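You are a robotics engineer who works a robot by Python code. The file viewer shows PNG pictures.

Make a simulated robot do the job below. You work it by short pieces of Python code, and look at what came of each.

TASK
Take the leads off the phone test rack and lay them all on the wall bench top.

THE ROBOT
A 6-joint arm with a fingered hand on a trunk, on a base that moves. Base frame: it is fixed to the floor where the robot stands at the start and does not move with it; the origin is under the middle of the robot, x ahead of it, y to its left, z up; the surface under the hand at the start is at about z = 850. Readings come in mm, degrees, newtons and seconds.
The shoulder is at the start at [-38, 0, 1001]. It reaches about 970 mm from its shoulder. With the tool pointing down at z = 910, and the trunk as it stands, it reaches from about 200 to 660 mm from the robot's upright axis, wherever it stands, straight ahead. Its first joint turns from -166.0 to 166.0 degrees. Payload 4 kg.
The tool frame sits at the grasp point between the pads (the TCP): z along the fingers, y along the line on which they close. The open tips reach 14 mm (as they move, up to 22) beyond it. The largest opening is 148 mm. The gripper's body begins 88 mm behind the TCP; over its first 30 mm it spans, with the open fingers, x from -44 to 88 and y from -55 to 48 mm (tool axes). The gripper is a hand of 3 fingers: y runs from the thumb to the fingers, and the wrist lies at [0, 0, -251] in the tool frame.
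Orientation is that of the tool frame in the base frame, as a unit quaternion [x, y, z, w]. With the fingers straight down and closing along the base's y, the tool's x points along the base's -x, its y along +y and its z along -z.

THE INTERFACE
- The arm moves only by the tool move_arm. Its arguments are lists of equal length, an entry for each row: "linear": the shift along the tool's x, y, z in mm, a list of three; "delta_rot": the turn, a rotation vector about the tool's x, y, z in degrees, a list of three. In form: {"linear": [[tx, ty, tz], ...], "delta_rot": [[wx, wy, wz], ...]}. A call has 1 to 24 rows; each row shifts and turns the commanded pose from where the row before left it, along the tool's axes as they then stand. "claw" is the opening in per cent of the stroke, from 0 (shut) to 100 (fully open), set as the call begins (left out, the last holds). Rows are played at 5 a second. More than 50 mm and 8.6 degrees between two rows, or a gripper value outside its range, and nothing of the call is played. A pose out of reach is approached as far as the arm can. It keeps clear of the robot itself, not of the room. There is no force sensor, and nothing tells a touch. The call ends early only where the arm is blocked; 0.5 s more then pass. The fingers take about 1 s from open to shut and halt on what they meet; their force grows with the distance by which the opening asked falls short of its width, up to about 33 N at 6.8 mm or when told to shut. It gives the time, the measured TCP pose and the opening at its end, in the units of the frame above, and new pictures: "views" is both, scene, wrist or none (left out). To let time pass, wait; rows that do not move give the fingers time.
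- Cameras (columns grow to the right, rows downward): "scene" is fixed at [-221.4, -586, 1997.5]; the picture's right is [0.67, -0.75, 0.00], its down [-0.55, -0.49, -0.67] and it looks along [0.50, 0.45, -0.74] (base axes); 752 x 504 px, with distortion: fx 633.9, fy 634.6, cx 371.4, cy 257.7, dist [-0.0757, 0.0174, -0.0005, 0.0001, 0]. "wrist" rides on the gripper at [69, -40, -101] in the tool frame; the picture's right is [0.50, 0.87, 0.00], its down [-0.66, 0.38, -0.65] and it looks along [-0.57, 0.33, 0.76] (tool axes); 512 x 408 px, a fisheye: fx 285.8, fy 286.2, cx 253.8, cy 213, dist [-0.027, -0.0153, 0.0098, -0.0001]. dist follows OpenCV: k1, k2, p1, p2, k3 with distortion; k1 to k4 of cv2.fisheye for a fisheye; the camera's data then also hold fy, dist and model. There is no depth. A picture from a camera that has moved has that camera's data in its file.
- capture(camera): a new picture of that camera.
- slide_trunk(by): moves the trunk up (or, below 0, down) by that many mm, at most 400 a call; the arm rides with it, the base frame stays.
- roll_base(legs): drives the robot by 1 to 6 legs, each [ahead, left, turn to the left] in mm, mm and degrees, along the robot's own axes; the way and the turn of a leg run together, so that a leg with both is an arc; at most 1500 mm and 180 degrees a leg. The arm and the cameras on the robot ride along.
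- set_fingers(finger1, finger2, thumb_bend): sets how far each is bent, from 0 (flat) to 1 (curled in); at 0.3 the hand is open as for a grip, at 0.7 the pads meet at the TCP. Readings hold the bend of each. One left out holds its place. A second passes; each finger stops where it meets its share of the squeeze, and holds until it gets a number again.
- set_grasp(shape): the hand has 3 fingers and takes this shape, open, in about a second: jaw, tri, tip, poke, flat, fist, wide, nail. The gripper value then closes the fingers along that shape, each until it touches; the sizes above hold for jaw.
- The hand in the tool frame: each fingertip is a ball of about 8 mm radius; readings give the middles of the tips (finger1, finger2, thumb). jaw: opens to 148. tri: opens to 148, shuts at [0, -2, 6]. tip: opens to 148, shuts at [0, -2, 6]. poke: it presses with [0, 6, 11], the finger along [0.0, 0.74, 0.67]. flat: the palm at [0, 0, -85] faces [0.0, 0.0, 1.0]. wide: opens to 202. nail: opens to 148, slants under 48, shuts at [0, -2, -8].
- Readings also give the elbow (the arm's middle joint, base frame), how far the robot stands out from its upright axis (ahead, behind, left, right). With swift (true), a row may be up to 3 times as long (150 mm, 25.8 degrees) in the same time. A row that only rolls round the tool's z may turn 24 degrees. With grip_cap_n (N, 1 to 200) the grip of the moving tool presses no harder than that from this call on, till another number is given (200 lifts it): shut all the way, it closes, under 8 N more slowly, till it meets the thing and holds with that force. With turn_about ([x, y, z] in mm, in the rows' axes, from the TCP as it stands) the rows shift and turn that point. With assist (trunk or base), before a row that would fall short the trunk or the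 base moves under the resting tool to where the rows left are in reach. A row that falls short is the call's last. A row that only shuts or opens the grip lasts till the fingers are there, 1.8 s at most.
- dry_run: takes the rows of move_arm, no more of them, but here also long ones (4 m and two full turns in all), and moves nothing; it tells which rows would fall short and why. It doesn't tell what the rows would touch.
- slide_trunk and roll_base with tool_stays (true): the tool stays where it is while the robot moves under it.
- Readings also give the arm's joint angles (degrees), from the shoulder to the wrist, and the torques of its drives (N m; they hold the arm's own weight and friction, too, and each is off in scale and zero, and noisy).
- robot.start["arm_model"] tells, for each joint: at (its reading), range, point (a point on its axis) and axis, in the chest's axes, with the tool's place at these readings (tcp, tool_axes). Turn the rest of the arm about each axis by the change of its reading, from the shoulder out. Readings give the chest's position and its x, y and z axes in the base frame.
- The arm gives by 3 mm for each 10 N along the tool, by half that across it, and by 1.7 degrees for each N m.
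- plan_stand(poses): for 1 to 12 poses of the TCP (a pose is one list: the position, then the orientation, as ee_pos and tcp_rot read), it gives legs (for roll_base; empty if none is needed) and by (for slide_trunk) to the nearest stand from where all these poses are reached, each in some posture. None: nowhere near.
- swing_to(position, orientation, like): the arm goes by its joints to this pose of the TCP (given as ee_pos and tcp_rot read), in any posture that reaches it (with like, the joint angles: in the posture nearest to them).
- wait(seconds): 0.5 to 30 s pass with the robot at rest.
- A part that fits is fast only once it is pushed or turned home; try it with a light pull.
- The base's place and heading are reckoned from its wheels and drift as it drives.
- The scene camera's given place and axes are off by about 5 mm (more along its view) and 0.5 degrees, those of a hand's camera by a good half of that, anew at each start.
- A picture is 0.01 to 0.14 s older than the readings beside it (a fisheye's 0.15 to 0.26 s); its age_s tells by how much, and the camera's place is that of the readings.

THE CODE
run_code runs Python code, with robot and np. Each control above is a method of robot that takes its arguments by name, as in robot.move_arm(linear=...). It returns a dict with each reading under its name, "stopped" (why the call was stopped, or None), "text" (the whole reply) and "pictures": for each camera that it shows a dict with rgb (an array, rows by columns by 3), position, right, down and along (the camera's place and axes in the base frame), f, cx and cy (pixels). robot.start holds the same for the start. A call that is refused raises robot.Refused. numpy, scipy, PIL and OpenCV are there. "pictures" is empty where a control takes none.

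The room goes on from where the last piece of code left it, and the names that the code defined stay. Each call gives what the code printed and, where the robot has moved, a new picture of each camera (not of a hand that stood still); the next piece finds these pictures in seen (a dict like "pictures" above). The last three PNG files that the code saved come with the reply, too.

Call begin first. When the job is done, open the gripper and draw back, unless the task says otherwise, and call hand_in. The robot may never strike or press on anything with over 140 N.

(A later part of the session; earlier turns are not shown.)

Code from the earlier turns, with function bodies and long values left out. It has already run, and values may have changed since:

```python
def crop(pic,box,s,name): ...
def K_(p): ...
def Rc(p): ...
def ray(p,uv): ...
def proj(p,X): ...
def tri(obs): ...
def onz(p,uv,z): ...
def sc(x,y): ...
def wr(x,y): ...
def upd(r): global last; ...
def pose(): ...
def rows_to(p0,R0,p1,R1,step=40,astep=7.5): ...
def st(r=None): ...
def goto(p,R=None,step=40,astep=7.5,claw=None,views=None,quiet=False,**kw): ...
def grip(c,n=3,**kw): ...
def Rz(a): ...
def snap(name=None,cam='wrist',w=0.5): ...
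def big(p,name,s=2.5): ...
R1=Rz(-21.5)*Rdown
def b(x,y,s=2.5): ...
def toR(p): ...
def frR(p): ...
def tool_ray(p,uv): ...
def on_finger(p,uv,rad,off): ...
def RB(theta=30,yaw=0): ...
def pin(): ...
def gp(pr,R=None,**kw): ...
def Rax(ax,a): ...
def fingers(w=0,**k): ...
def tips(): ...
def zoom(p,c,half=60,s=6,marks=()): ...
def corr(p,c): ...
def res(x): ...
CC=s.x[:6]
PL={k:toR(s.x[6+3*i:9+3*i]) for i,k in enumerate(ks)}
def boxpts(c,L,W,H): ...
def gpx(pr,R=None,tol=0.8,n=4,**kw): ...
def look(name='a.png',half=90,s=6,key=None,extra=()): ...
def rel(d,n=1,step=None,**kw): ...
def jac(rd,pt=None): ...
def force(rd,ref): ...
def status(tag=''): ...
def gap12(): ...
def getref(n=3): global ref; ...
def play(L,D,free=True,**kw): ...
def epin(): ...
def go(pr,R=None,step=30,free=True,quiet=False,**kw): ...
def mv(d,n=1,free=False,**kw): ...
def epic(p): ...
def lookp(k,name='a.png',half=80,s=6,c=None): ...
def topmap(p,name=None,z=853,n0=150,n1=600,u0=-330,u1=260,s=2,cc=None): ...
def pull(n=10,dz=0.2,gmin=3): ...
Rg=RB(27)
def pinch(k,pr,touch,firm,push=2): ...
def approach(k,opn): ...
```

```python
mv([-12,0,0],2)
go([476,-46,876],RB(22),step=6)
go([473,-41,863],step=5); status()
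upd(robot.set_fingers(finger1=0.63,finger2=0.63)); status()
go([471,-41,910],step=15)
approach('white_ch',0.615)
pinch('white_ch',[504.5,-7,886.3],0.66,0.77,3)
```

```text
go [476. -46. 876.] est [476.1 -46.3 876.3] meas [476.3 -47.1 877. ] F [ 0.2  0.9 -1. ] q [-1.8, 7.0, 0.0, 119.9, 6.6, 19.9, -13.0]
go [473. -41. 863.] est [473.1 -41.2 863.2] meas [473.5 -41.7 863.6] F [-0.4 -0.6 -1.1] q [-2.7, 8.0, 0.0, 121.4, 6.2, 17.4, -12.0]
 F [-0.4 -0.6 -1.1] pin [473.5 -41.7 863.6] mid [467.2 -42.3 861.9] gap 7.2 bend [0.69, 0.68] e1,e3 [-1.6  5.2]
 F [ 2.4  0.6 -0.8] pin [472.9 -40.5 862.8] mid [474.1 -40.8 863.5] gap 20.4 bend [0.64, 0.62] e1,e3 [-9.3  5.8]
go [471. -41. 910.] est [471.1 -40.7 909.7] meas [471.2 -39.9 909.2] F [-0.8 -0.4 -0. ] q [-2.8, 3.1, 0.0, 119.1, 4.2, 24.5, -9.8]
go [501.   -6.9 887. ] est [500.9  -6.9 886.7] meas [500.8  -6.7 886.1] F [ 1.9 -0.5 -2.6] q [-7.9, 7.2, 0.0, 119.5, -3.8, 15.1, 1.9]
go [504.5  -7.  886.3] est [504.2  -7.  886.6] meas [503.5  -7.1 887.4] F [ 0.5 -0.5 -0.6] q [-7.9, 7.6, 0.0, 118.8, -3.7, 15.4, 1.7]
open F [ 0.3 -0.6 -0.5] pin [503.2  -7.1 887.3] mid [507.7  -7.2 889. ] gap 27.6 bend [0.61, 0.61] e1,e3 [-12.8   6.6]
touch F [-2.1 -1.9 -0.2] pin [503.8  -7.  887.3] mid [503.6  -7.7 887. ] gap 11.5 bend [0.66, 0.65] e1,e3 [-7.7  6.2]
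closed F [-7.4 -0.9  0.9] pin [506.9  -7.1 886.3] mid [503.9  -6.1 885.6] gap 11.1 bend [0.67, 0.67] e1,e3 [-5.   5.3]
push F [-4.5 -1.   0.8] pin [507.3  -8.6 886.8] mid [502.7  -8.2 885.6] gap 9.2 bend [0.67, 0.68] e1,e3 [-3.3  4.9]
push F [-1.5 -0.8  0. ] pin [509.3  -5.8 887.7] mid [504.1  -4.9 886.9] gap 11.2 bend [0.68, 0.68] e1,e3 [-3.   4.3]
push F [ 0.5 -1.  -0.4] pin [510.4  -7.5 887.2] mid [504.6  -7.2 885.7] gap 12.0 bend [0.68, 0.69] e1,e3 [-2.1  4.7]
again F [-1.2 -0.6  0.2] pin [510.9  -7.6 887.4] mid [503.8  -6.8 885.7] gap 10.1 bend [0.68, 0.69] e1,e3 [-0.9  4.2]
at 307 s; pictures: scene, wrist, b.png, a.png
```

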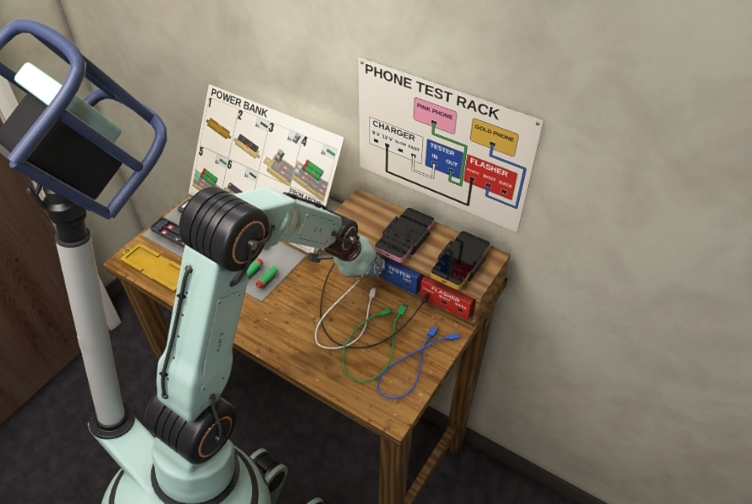

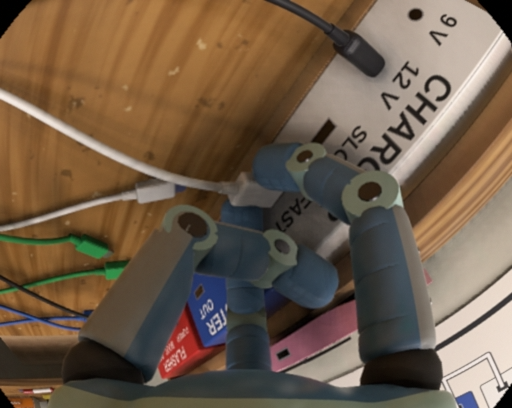

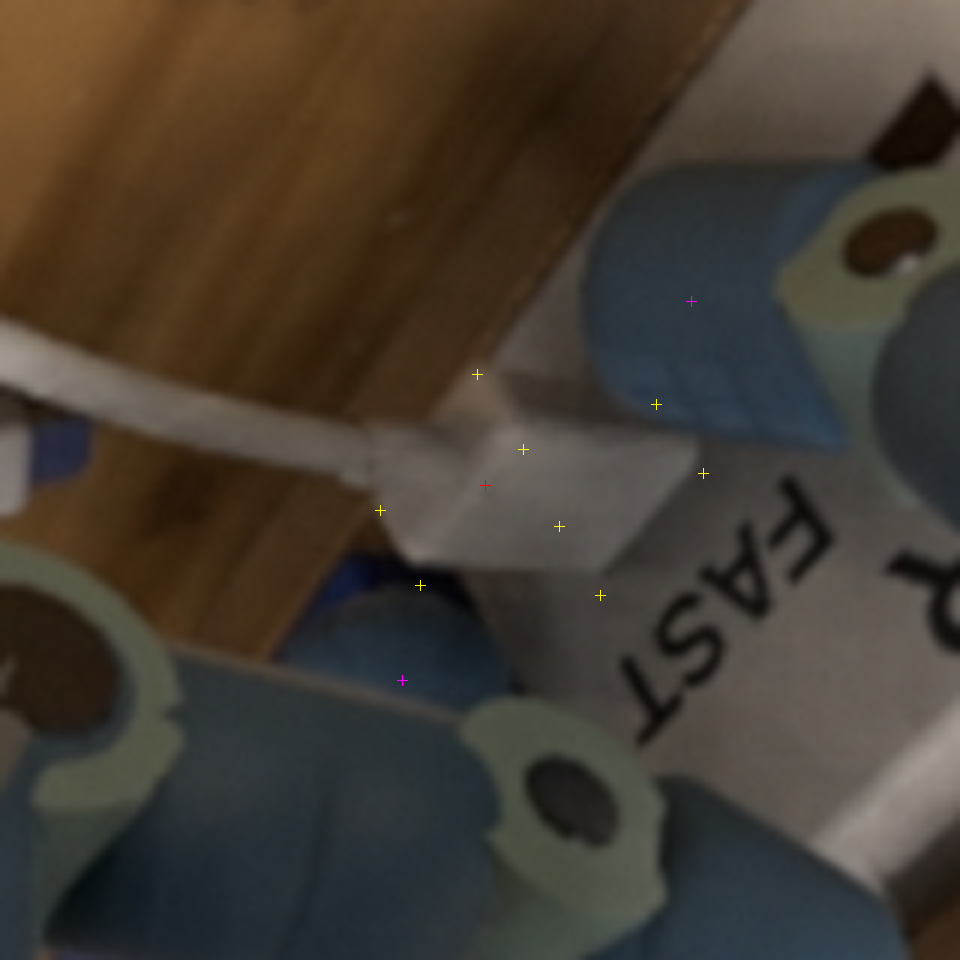

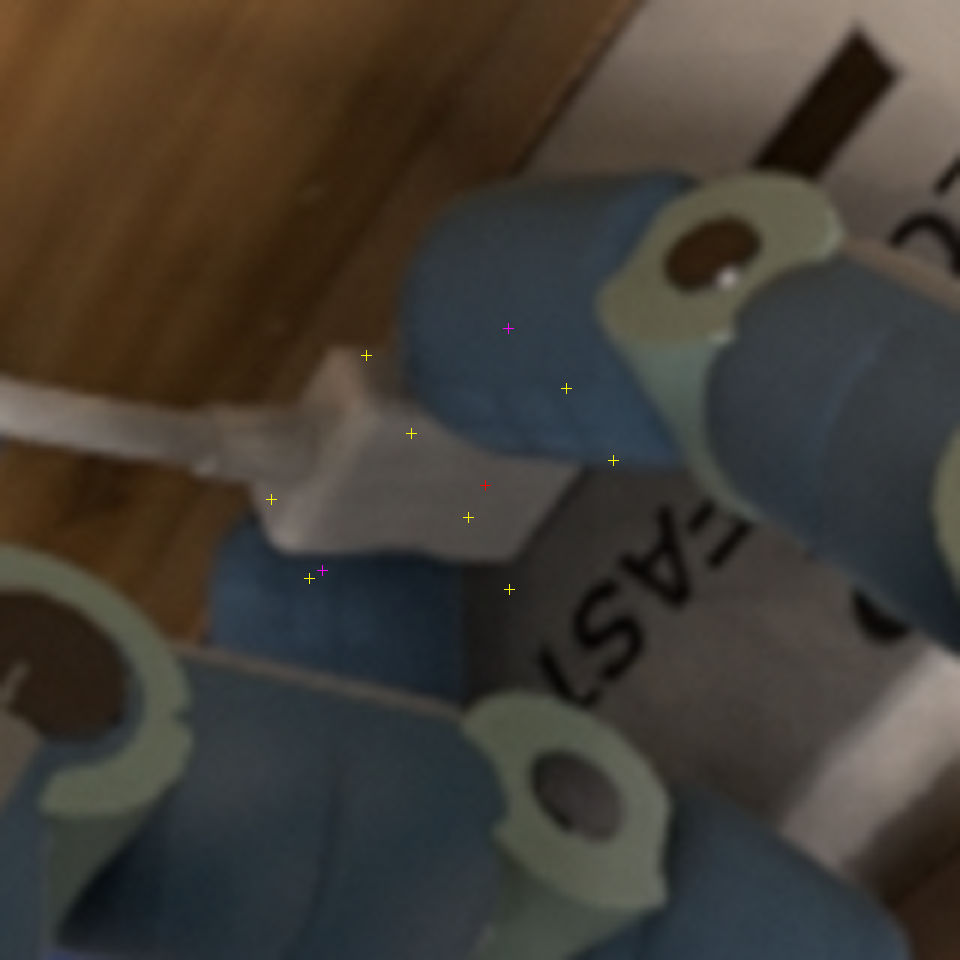

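```python
pull(10,-0.05,6)
lookp('white_ch','a.png');
```

```text
0 F [-3.7 -2.4  1.3] pin [510.4  -7.7 887.1] mid [503.3  -7.  885.4] gap 10.1 bend [0.68, 0.69] e1,e3 [-0.9  4.2]
1 F [-6.2 -1.6 -0.5] pin [508.9  -8.7 887.2] mid [503.1  -7.8 885.5] gap 9.9 bend [0.68, 0.69] e1,e3 [-2.   4.9]
2 F [-7.9 -1.2  0.2] pin [507.3  -6.8 887.6] mid [502.9  -5.7 886.5] gap 10.2 bend [0.67, 0.68] e1,e3 [-3.5  5. ]
3 F [-9.2 -0.4  0.5] pin [506.9  -7.9 885.9] mid [503.3  -6.8 885. ] gap 10.3 bend [0.67, 0.68] e1,e3 [-4.3  5.2]
4 F [-9.1 -0.5  0.5] pin [503.4  -7.8 886.5] mid [499.8  -6.7 885.8] gap 10.5 bend [0.67, 0.68] e1,e3 [-4.5  5. ]
5 F [ 0.3 -0.4 -0.9] pin [498.5  -6.7 886.6] mid [491.6  -5.6 885. ] gap 10.3 bend [0.67, 0.7] e1,e3 [-1.1  4.3]
at 311 s; pictures: scene, wrist, a.png
```

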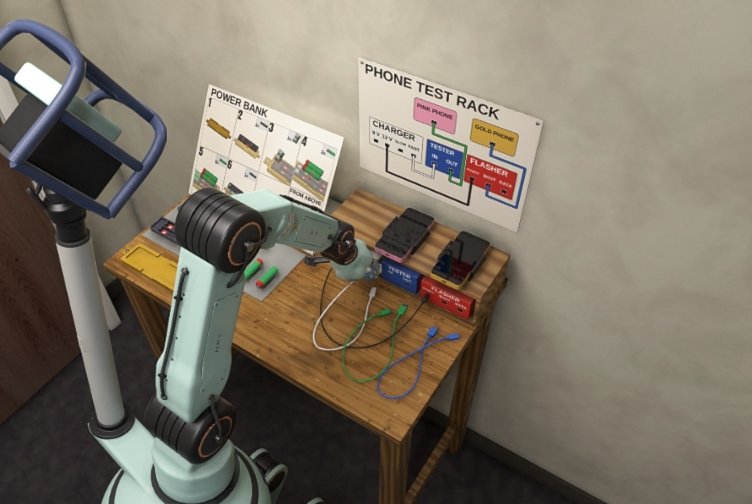

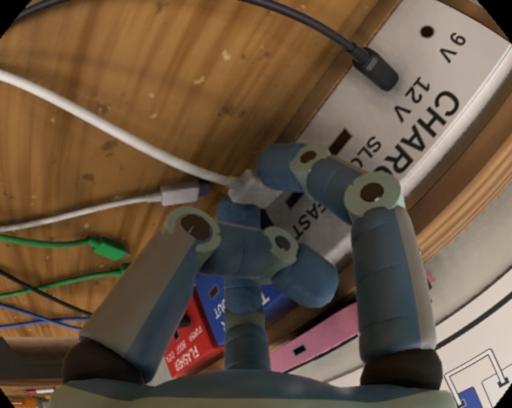

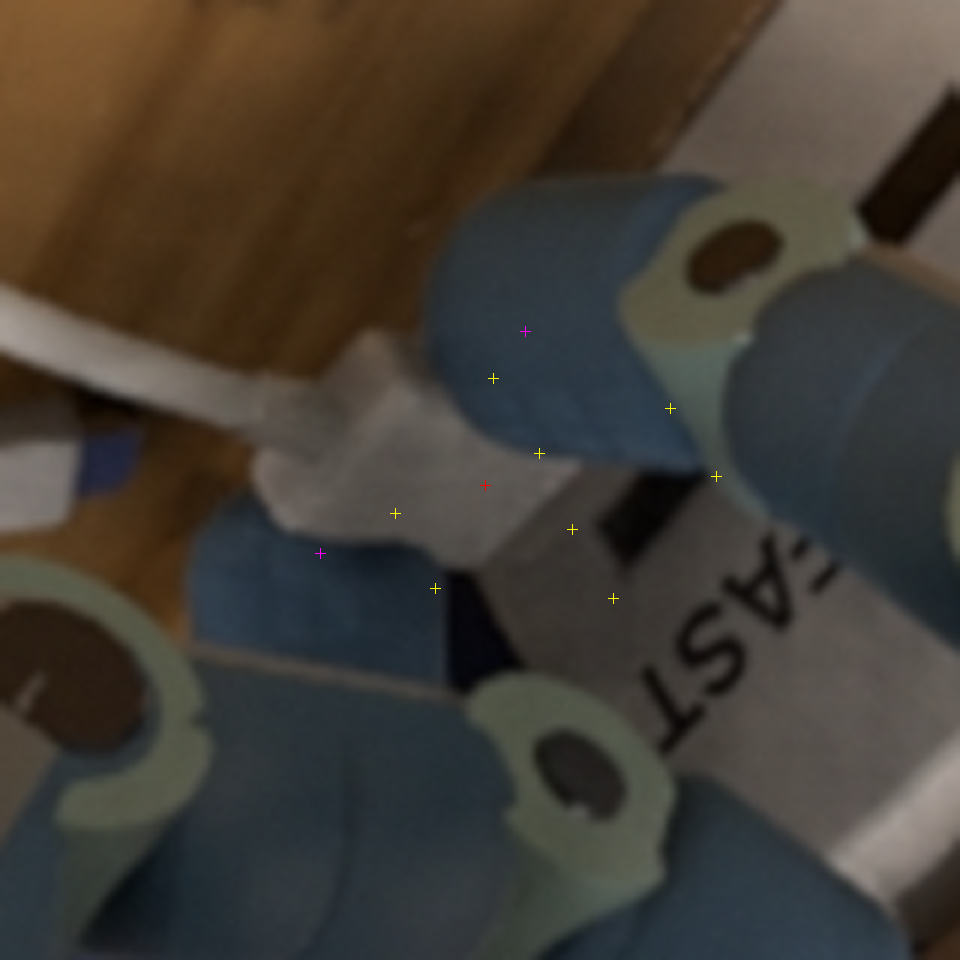

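```python
mv([-12,0,0],2)
go([476,2,876],RB(22),step=6)
go([474,6,862.5],step=5); status()
upd(robot.set_fingers(finger1=0.62,finger2=0.62)); status()
go([472,6,910],step=15)
go([470,-60,960],Rg)
topmap(snap(cam='scene'),'c.png')
go([470,-150,950],Rg)
approach('black_fl',0.63)
```

```text
go [476.   2. 876.] est [476.1   1.6 875.9] meas [476.3   0.7 875.5] F [-0.  -0.2 -0.1] q [-8.9, 6.8, 0.0, 120.6, -4.3, 19.3, 3.0]
go [474.    6.  862.5] est [473.6   5.3 862.5] meas [472.5   3.7 862.6] F [-1.2  0.1  1.4] q [-9.4, 8.0, 0.0, 121.7, -5.8, 17.1, 4.9]
 F [-1.2  0.1  1.4] pin [472.5   3.7 862.6] mid [465.2   5.6 861.9] gap 8.5 bend [0.67, 0.7] e1,e3 [-0.9  4. ]
 F [-0.5  0.5  0.1] pin [472.3   4.1 863.1] mid [475.    4.1 864.3] gap 25.5 bend [0.62, 0.62] e1,e3 [-10.9   5.9]
go [472.   6. 910.] est [471.6   6.2 910.1] meas [470.7   6.8 910.3] F [ 0.1  0.1 -1.1] q [-9.9, 2.7, 0.0, 119.6, -4.8, 24.5, 4.2]
go [470. -60. 960.] est [470.  -60.3 959.6] meas [469.9 -60.9 958.6] F [ 2.2 -0.1 -3.1] q [0.8, -2.9, 0.0, 119.2, 10.4, 26.2, -17.9]
go [ 470. -150.  950.] est [ 469.5 -149.9  950.5] meas [ 468.2 -149.5  951.7] F [ 1.3  0.7 -1.1] q [14.8, 1.3, 0.0, 115.5, 27.0, 29.8, -43.7]
go [ 501.  -163.7  887. ] est [ 501.2 -163.4  887.2] meas [ 501.8 -162.8  887.6] F [-1.9  1.   3.2] q [14.2, 11.6, 0.0, 112.9, 34.5, 23.1, -52.0]
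at 324 s; pictures: scene, wrist, c.png, b.png
```

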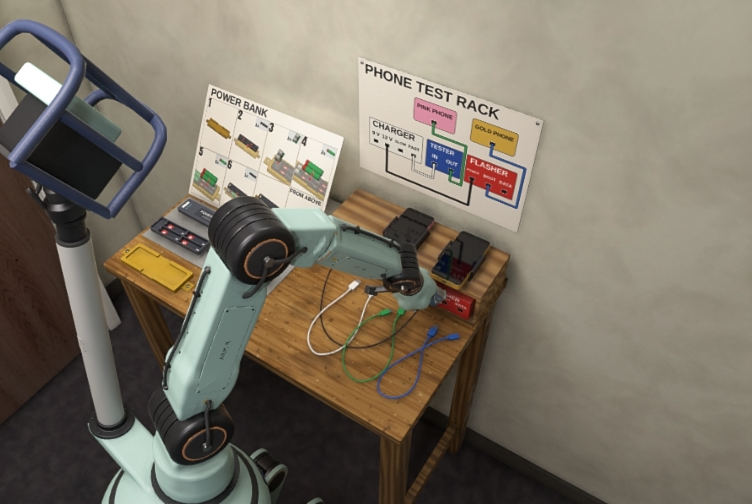

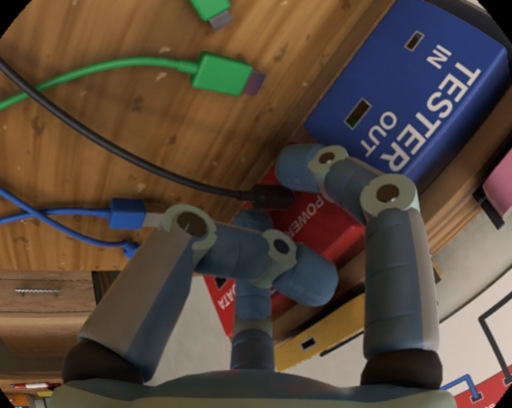

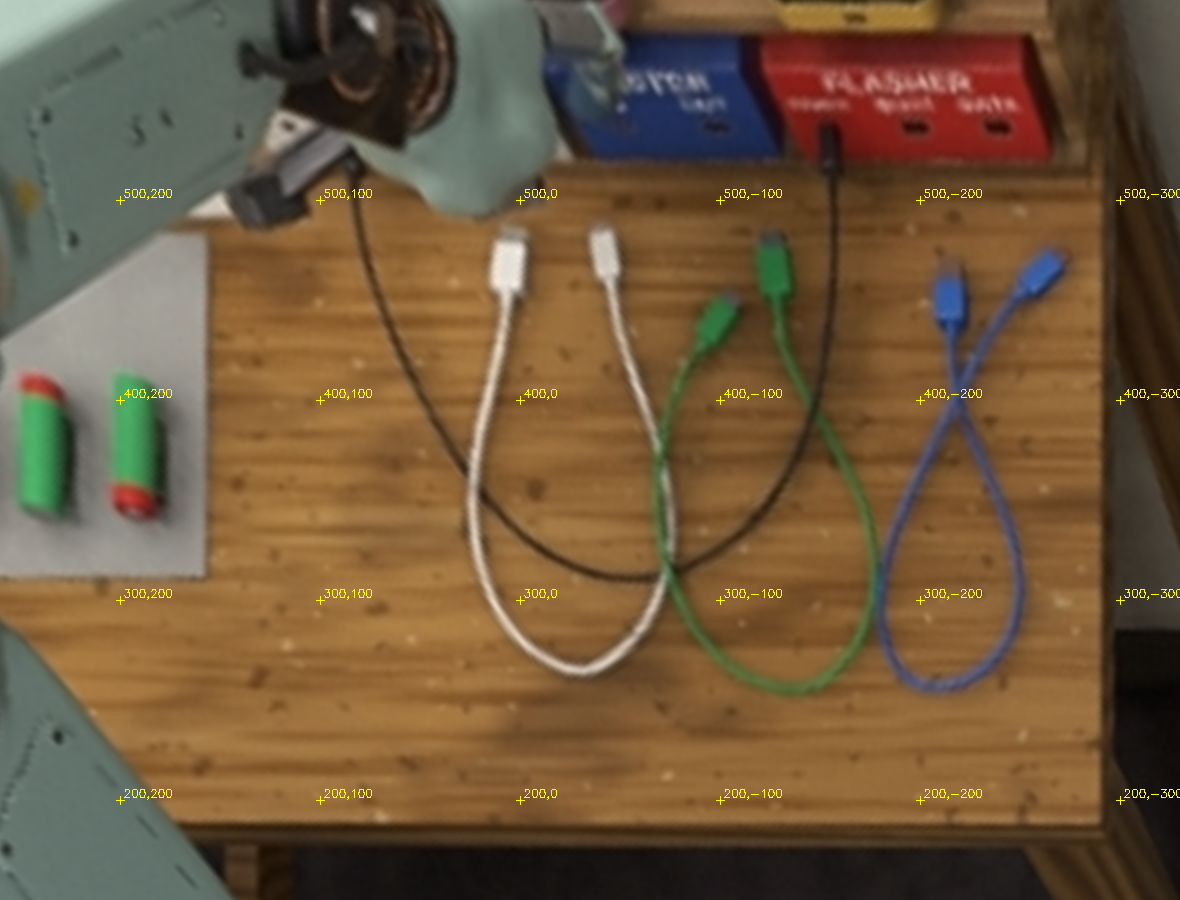

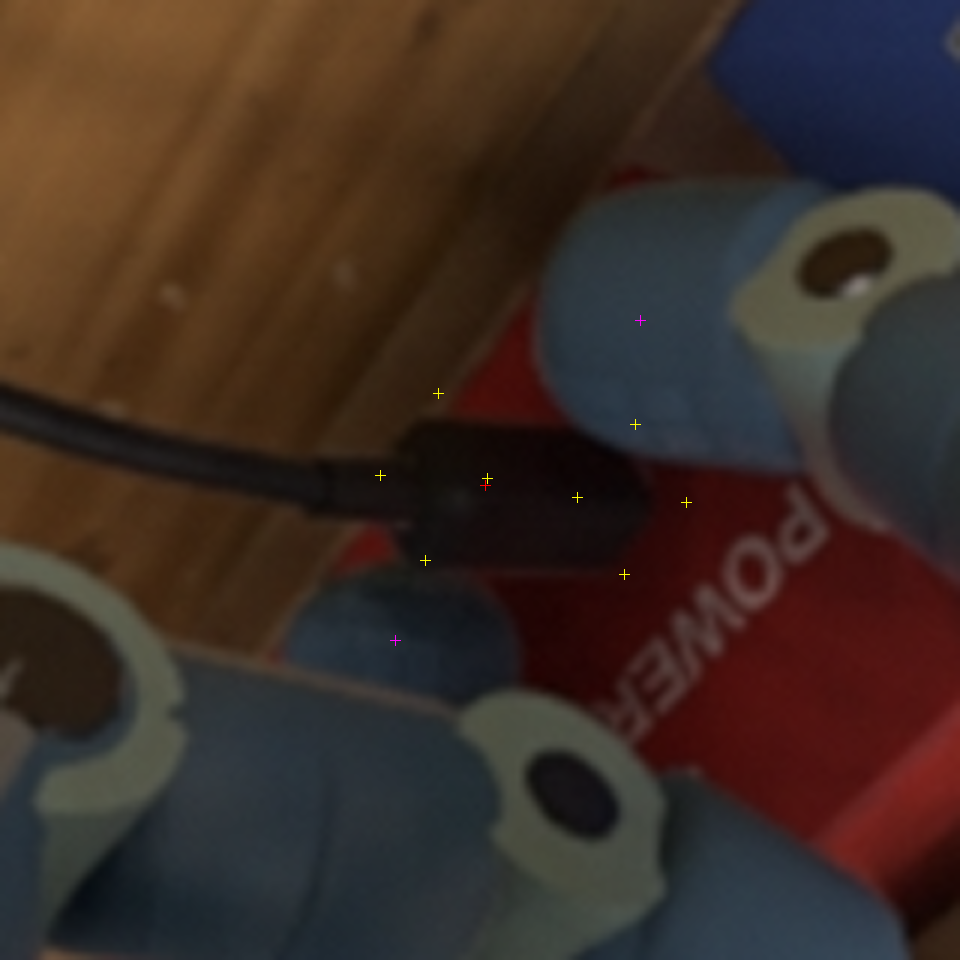

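```python
pinch('black_fl',[505.5,-164.8,887.3],0.68,0.745,2)
```

```text
go [ 505.5 -164.8  887.3] est [ 505.1 -164.7  887.3] meas [ 504.2 -164.5  887.4] F [-1.5  1.1  3.8] q [14.1, 12.1, 0.0, 112.0, 33.9, 23.4, -51.4]
open F [-0.3 -0.2 -0.3] pin [ 504.1 -164.6  887.4] mid [ 505.9 -164.1  888.2] gap 20.1 bend [0.63, 0.63] e1,e3 [-10.    6.1]
touch F [-2.7  0.2  0.5] pin [ 504.6 -164.5  887.6] mid [ 503.2 -164.8  885.9] gap 6.0 bend [0.67, 0.67] e1,e3 [-6.   6.9]
closed F [-5.8 -0.8 -0.2] pin [ 506.3 -165.1  887.7] mid [ 503.2 -164.9  886. ] gap 5.1 bend [0.68, 0.68] e1,e3 [-4.4  6. ]
push F [-3.2 -0.8 -0.5] pin [ 509.7 -164.8  889. ] mid [ 505.1 -163.7  886.6] gap 5.2 bend [0.68, 0.69] e1,e3 [-2.8  6. ]
push F [-1.6 -0.4  0.3] pin [ 509.7 -164.8  887.7] mid [ 503.4 -164.1  886.4] gap 4.4 bend [0.69, 0.69] e1,e3 [-1.8  4.2]
again F [-0.6 -1.3 -0.5] pin [ 509.9 -164.7  887.8] mid [ 503.6 -164.   886.5] gap 4.4 bend [0.69, 0.69] e1,e3 [-1.8  4.2]
at 331 s; pictures: scene, wrist, a.png
```

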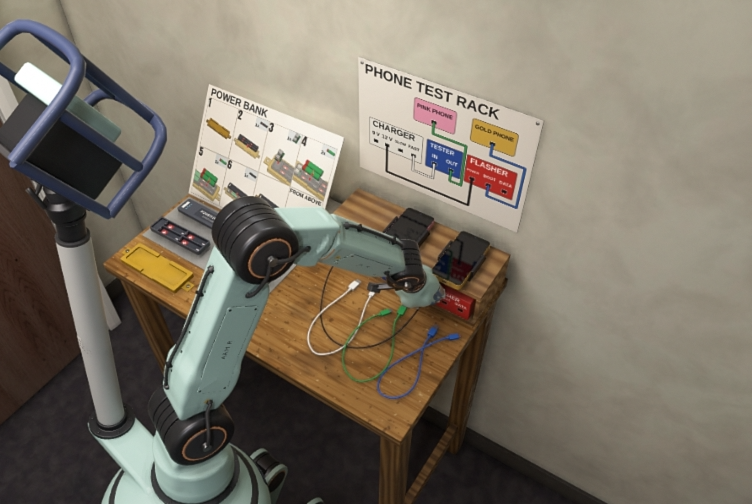

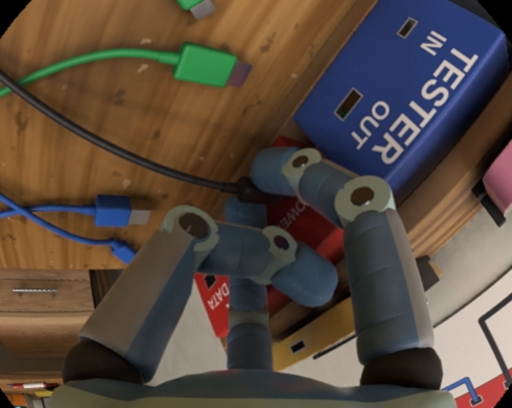

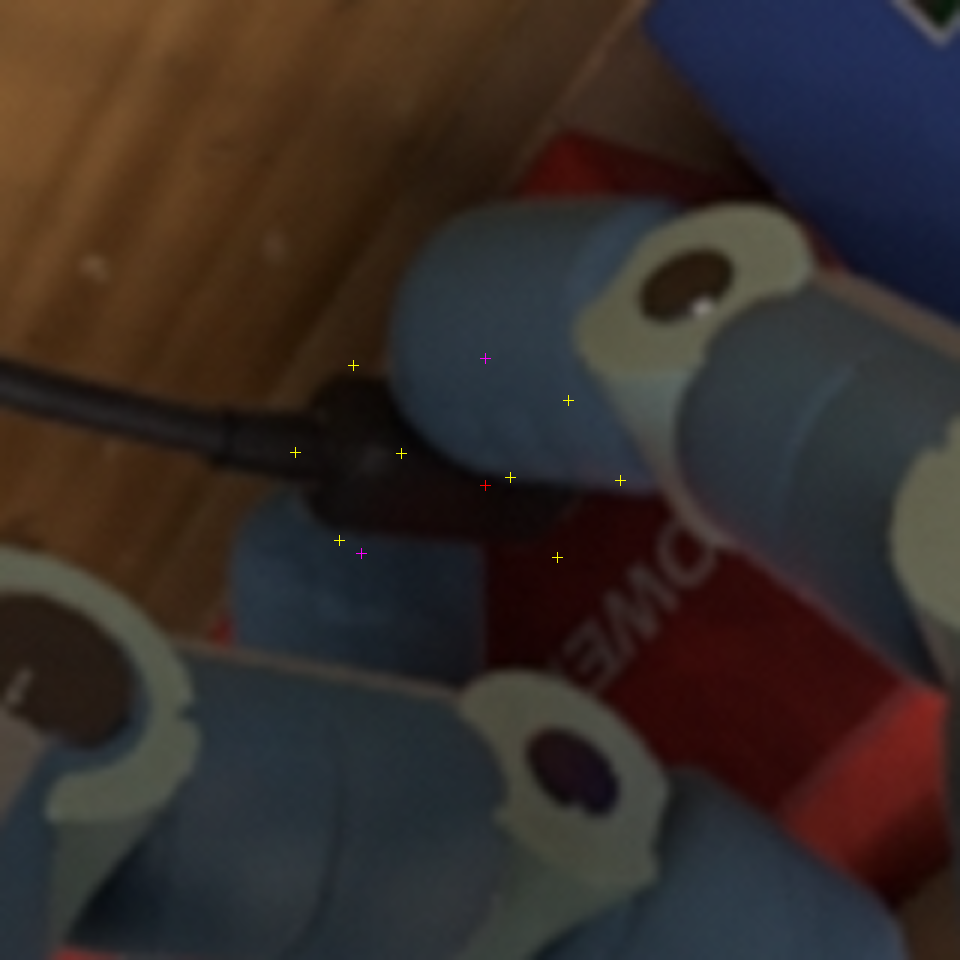

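```python
pull(10,0.0,1)
lookp('black_fl','a.png');
```

```text
0 F [-2.4 -0.3 -0.3] pin [ 509.3 -164.5  887.8] mid [ 503.  -164.4  886. ] gap 5.6 bend [0.69, 0.69] e1,e3 [-1.6  4.7]
1 F [-4.9 -1.1  1.1] pin [ 507.  -164.7  886.8] mid [ 502.6 -163.9  884.6] gap 4.7 bend [0.68, 0.69] e1,e3 [-3.2  6. ]
2 F [-6.9 -1.4 -0. ] pin [ 506.3 -163.8  887.9] mid [ 503.6 -164.1  886.7] gap 6.3 bend [0.68, 0.68] e1,e3 [-4.9  5.8]
3 F [-8.1 -1.1  0.5] pin [ 504.8 -164.3  887.1] mid [ 502.5 -165.   886.3] gap 6.3 bend [0.68, 0.68] e1,e3 [-5.6  5.7]
4 F [-10.3  -1.2   0.8] pin [ 503.3 -164.7  886.3] mid [ 502.1 -164.9  885.4] gap 6.5 bend [0.67, 0.68] e1,e3 [-6.6  6.2]
5 F [-9.9 -1.5  1.2] pin [ 501.2 -163.9  887.5] mid [ 500.  -164.1  886.6] gap 6.5 bend [0.67, 0.67] e1,e3 [-6.6  6.2]
6 F [ 0.1  0.3 -0.1] pin [ 494.6 -164.3  887.7] mid [ 489.  -165.3  885.9] gap 4.5 bend [0.69, 0.68] e1,e3 [-2.2  5. ]
at 336 s; pictures: scene, wrist, a.png
```

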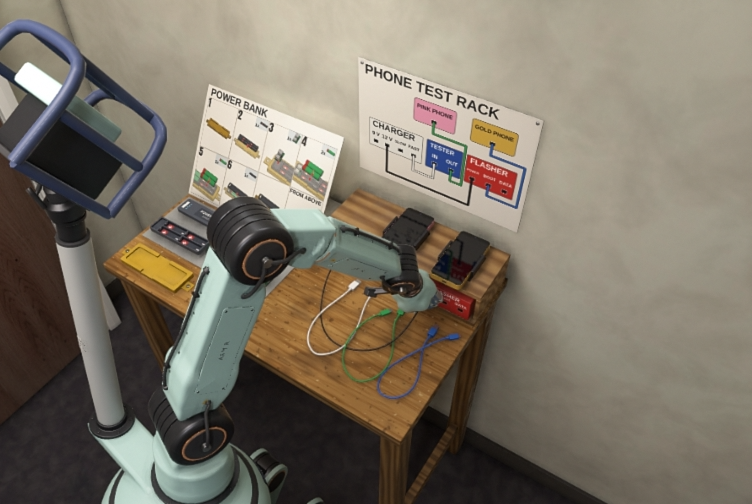

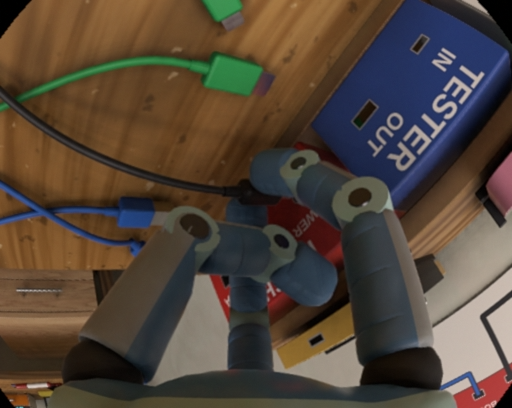

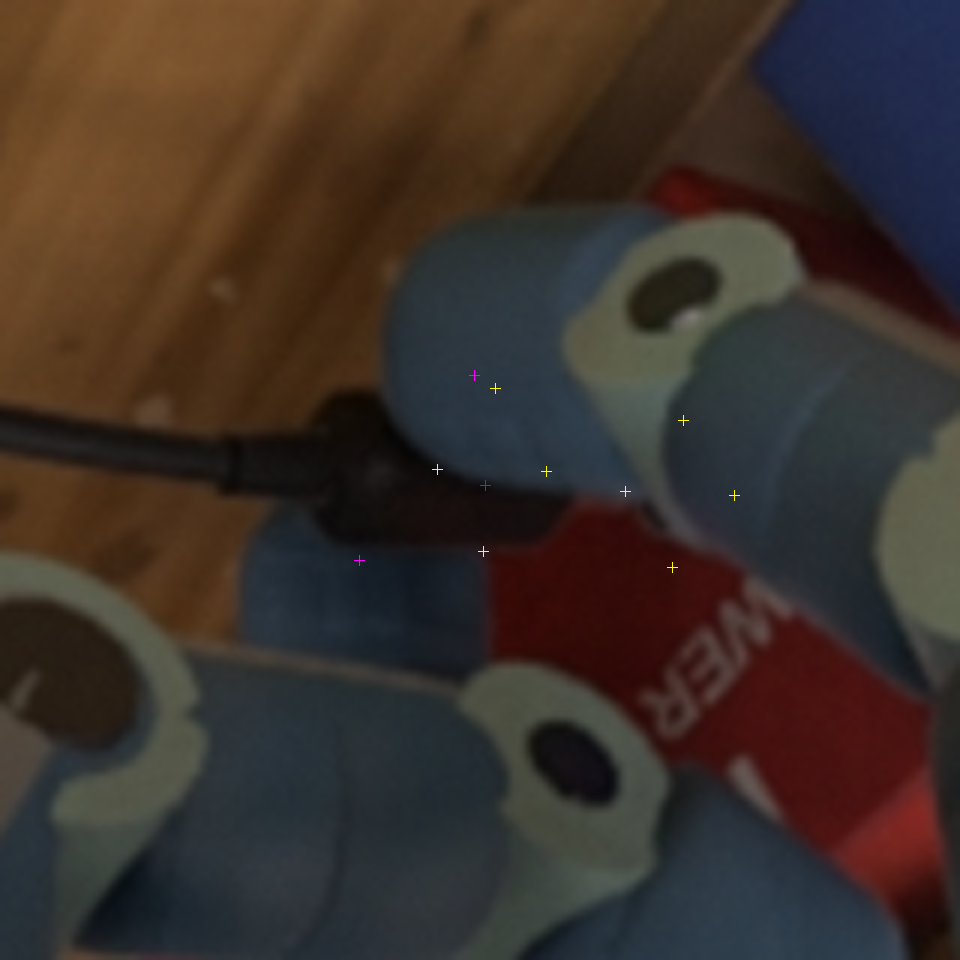

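```python
mv([-12,0,0],2)
go([474,-168,876],RB(22),step=6)
go([471,-169,862.5],step=5); status()
upd(robot.set_fingers(finger1=0.635,finger2=0.635)); status()
go([469,-169,910],step=15)
go([465,-60,960],Rg)
go([460,55,950],Rg)
approach('black_ch',0.63)
```

```text
go [ 474. -168.  876.] est [ 474.1 -168.2  876.5] meas [ 474.3 -168.6  877.6] F [ 0.9  0.5 -2. ] q [15.0, 11.1, 0.0, 114.0, 26.5, 25.6, -45.3]
go [ 471.  -169.   862.5] est [ 471.6 -169.3  862.3] meas [ 473.1 -169.9  861.9] F [ 0.5  0.2 -1.4] q [15.1, 12.3, 0.0, 115.1, 28.8, 23.7, -47.9]
 F [ 0.5  0.2 -1.4] pin [ 473.1 -169.9  861.9] mid [ 467.3 -170.9  860.7] gap 4.5 bend [0.69, 0.68] e1,e3 [-2.2  5. ]
 F [-0.1 -0.  -0.5] pin [ 473.1 -169.8  861.9] mid [ 475.7 -170.1  862.6] gap 21.9 bend [0.63, 0.63] e1,e3 [-10.7   6.3]
go [ 469. -169.  910.] est [ 469.1 -169.   909.7] meas [ 469.2 -168.9  909. ] F [ 0.9  0.3 -1.3] q [15.5, 7.4, 0.0, 113.1, 23.2, 30.0, -42.0]
go [465. -60. 960.] est [464.5 -59.6 960.3] meas [463.5 -58.8 961. ] F [ 5.  -0.7 -6.8] q [0.9, -4.1, 0.0, 120.4, 10.5, 25.8, -18.0]
go [460.  55. 950.] est [459.8  55.4 949.6] meas [459.2  56.2 948.6] F [ 6.  -0.9 -7. ] q [-18.9, -3.4, 0.0, 122.6, -19.1, 24.2, 24.4]
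go [501.   67.4 887. ] est [501.   67.3 887. ] meas [501.   66.9 887. ] F [ 2.4  0.3 -2.3] q [-18.7, 8.4, 0.0, 118.7, -26.7, 16.8, 32.5]
at 348 s; pictures: scene, wrist, b.png
```

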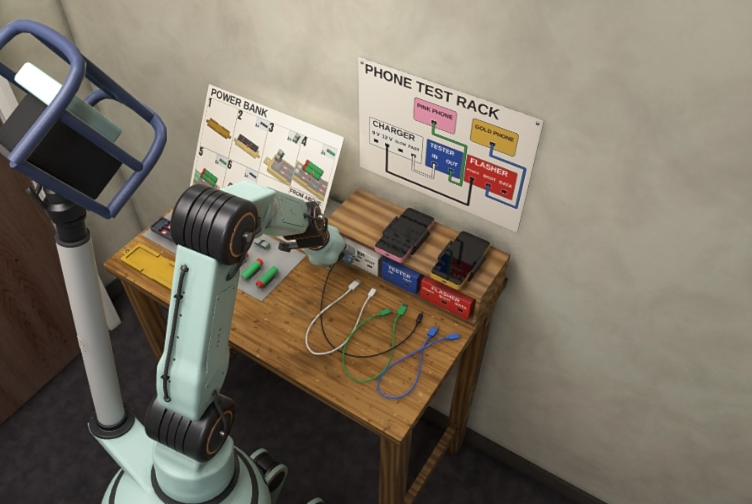

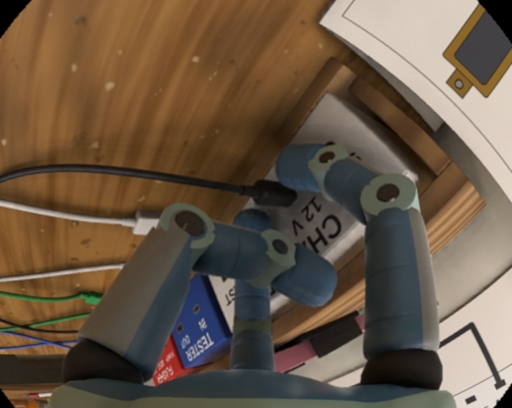

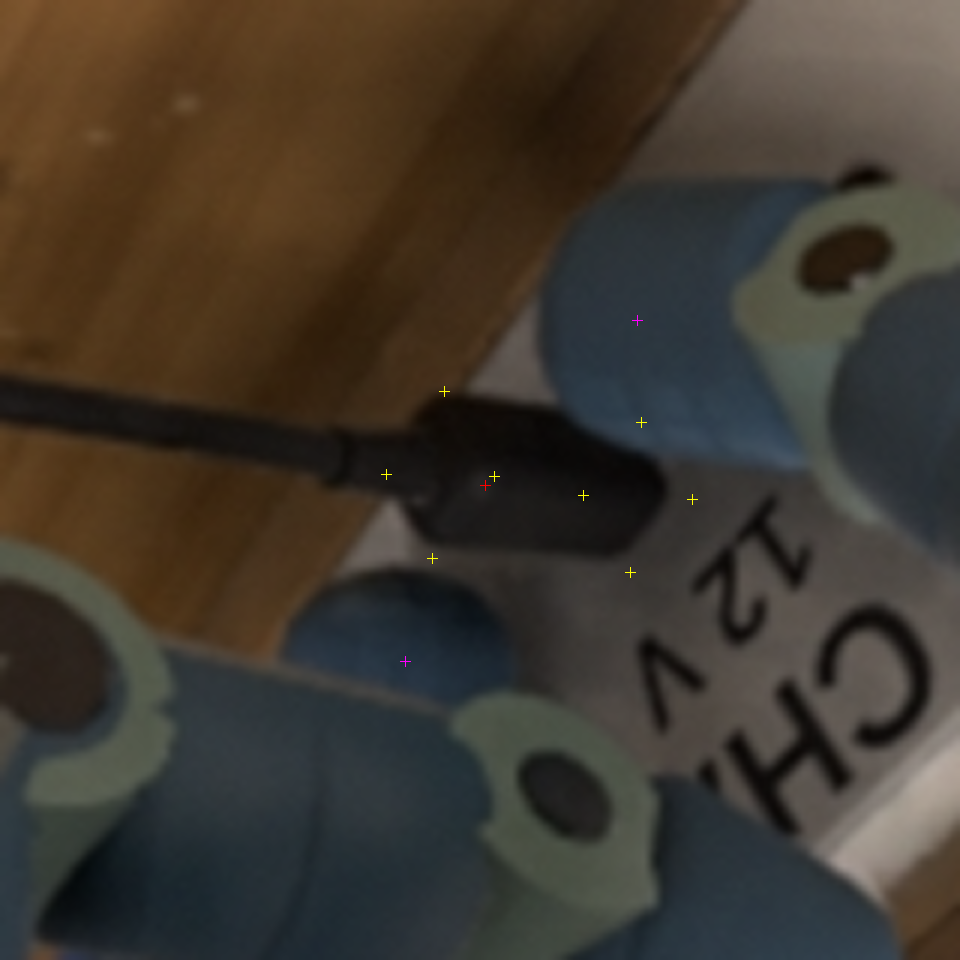

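```python
pinch('black_ch',[505.8,67.8,887.0],0.68,0.745,2)
pull(10,0.0,1)
lookp('black_ch','b.png');
```

```text
go [505.8  67.8 887. ] est [505.7  68.  886.9] meas [505.4  68.5 886.6] F [ 2.6 -0.1 -2.4] q [-18.7, 8.9, 0.0, 117.9, -26.3, 17.1, 32.1]
open F [ 0.3 -0.3 -0.5] pin [505.4  68.4 886.8] mid [508.  68. 888.] gap 21.6 bend [0.63, 0.63] e1,e3 [-10.9   6.1]
touch F [-4.  -1.5  0.2] pin [506.   68.7 885.8] mid [503.9  68.5 885.1] gap 6.3 bend [0.68, 0.67] e1,e3 [-5.8  5.7]
closed F [-5.6 -1.  -0.2] pin [507.1  68.1 886.5] mid [503.4  68.5 884.7] gap 5.0 bend [0.68, 0.68] e1,e3 [-3.9  6. ]
push F [-3.4 -1.3  0.1] pin [507.3  67.4 887. ] mid [502.6  67.2 885.7] gap 7.2 bend [0.69, 0.69] e1,e3 [-3.2  5. ]
push F [-1.9 -1.   0.6] pin [509.7  67.2 886.2] mid [504.5  67.3 884.2] gap 6.2 bend [0.69, 0.69] e1,e3 [-2.5  5.4]
again F [-1.  -1.2  0.1] pin [510.   67.2 886.2] mid [504.4  67.8 884.3] gap 5.1 bend [0.69, 0.69] e1,e3 [-2.1  5.1]
0 F [-3.1 -1.6 -2. ] pin [509.7  66.6 887.9] mid [504.   67.1 885.8] gap 5.5 bend [0.69, 0.69] e1,e3 [-1.9  5.2]
1 F [-5.2 -1.7 -0.5] pin [508.   67.6 886.4] mid [502.9  68.3 885.4] gap 4.6 bend [0.69, 0.69] e1,e3 [-3.   4.5]
2 F [-7.2 -1.4  0.5] pin [507.4  68.  886.5] mid [504.1  68.1 884.3] gap 6.7 bend [0.68, 0.68] e1,e3 [-4.1  6.4]
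3 F [-9.2 -1.5  0.6] pin [505.5  68.8 886.8] mid [503.   68.6 886. ] gap 5.1 bend [0.68, 0.68] e1,e3 [-5.4  5.5]
4 F [-9.3 -1.2  0.2] pin [503.9  68.  886.7] mid [502.   68.6 885.8] gap 5.0 bend [0.67, 0.68] e1,e3 [-6.  6.]
5 F [ 0.8 -1.  -1.2] pin [498.6  67.4 886. ] mid [494.2  67.6 884.6] gap 6.1 bend [0.69, 0.69] e1,e3 [-3.4  5.2]
at 360 s; pictures: scene, wrist, a.png, b.png
```

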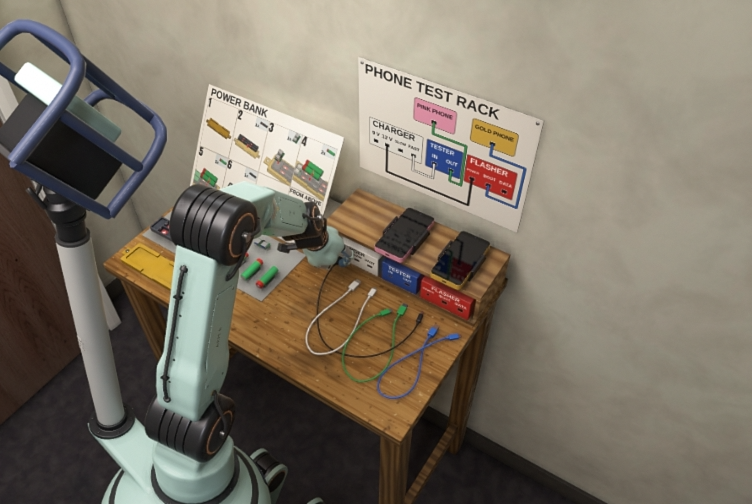

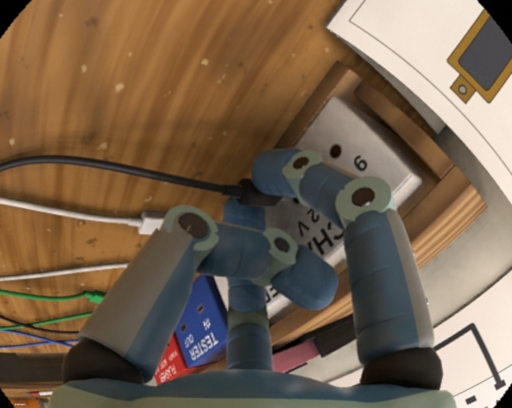

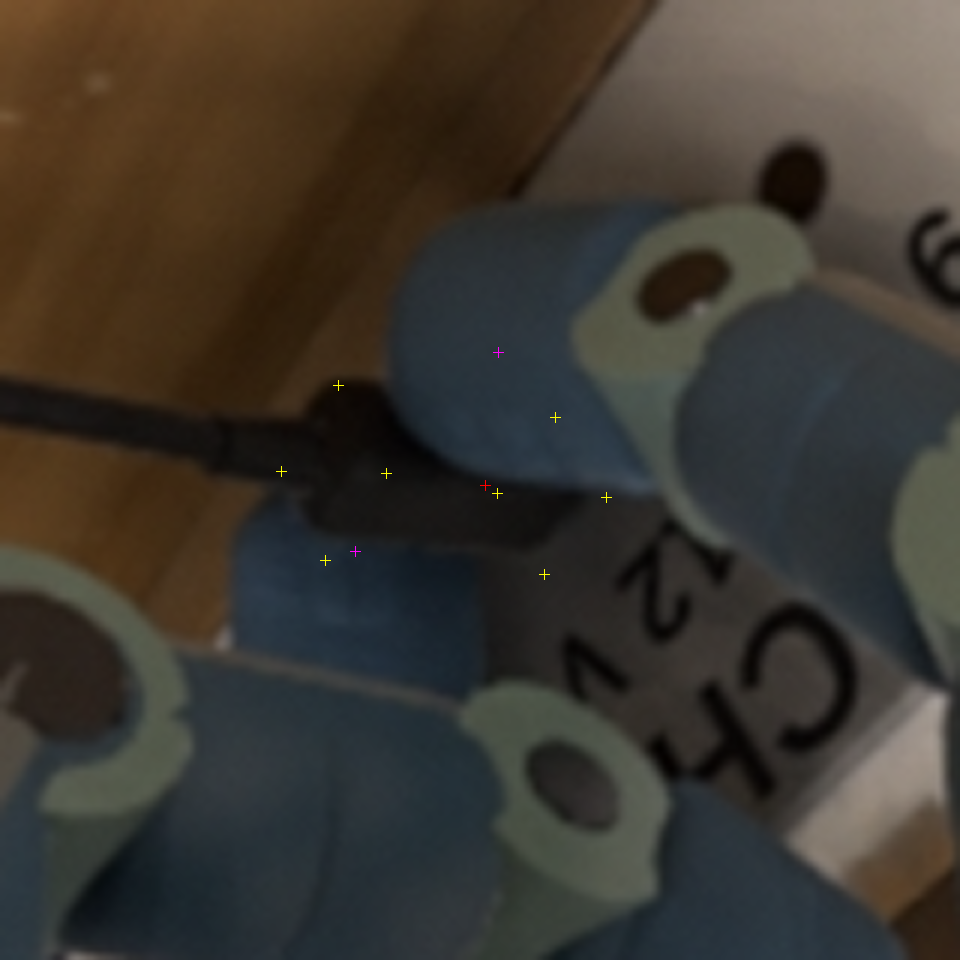

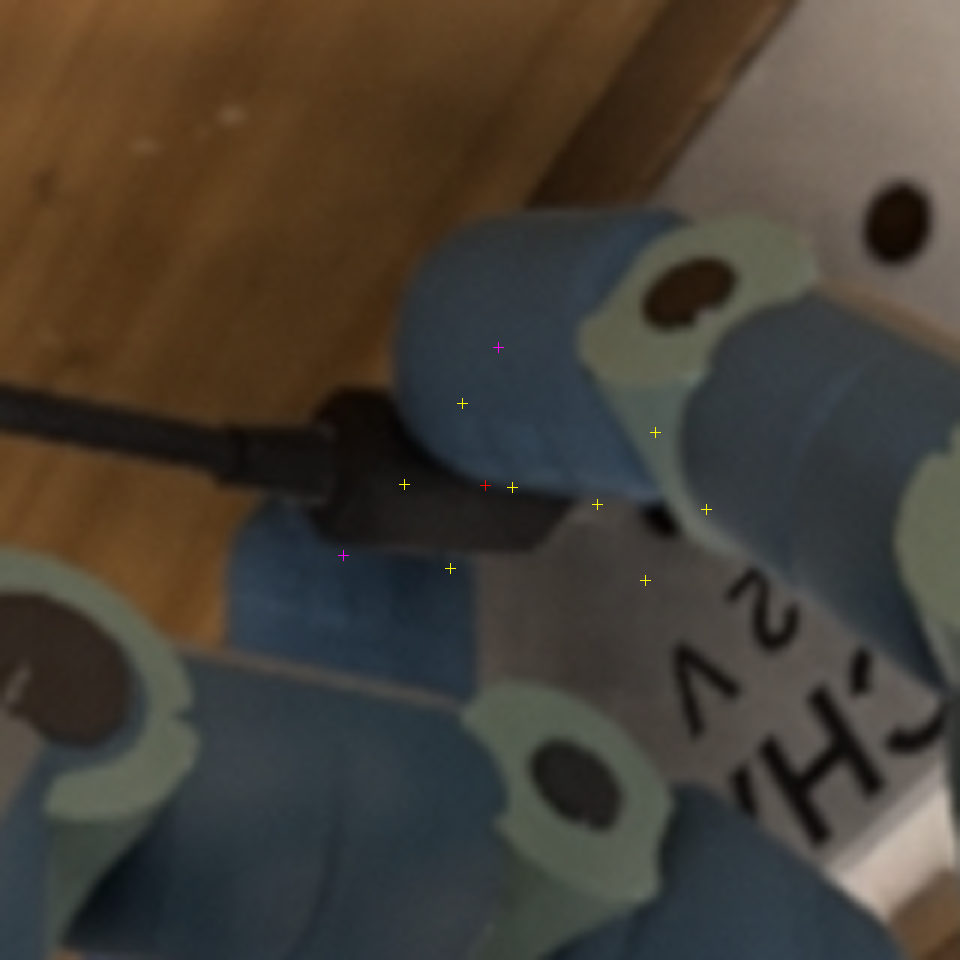

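```python
mv([-12,0,0],2)
go([472,70,876],RB(22),step=6)
go([468,72,862.5],step=5); status()
upd(robot.set_fingers(finger1=0.635,finger2=0.635)); status()
go([466,72,915],step=15)
go([420,30,1020],RB(10))
upd(robot.set_grasp(shape='jaw'))
go([400,-60,1100],RB(0))
goto([330,0,1060],R1,claw=100); EST=list(pose())
p=snap('end1'); big(p,'b.png'); topmap(corr(p,CC),'a.png')
topmap(snap(cam='scene'),'c.png');
```

```text
go [472.  70. 876.] est [471.8  69.8 875.7] meas [471.2  69.2 874.9] F [-0.2 -0.2 -0.7] q [-19.5, 7.5, 0.0, 120.5, -21.3, 20.9, 27.6]
go [468.   72.  862.5] est [468.   72.  862.1] meas [468.1  71.9 861.2] F [-0.2 -0.6 -1.7] q [-19.7, 8.7, 0.0, 121.6, -24.0, 18.8, 30.7]
 F [-0.2 -0.6 -1.7] pin [468.1  71.9 861.2] mid [462.2  72.  859.4] gap 6.8 bend [0.69, 0.69] e1,e3 [-1.9  5.5]
 F [-0.4 -0.3 -0.1] pin [468.2  71.9 861.4] mid [471.   71.9 862.5] gap 22.3 bend [0.63, 0.63] e1,e3 [-11.    6.1]
go [466.  72. 915.] est [466.7  72.5 915. ] meas [468.2  73.5 915. ] F [ 1.2 -0.1 -2.9] q [-20.3, 3.0, 0.0, 118.7, -17.6, 26.9, 24.1]
go [ 420.   30. 1020.] est [ 420.3   30.3 1020.4] meas [ 421.    30.9 1021.2] F [-0.5 -0.5 -1.5] q [-14.8, -5.8, 0.0, 107.4, -4.5, 57.5, 7.3]
go [ 400.  -60. 1100.] est [ 399.7  -60.7 1100.2] meas [ 398.9  -62.4 1100.8] F [-1.5  0.5 -0.4] q [0.1, -3.9, 0.0, 90.7, 0.4, 81.9, -8.9]
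pos [ 330.6    1.2 1059.4] err [ 0.6  1.2 -0.6] aerr 0.5 gap 147.7 q [-0.5, -13.1, 0.0, 108.9, -0.5, 72.8, -68.3]
at 372 s; pictures: scene, wrist, b.png, a.png, c.png
```

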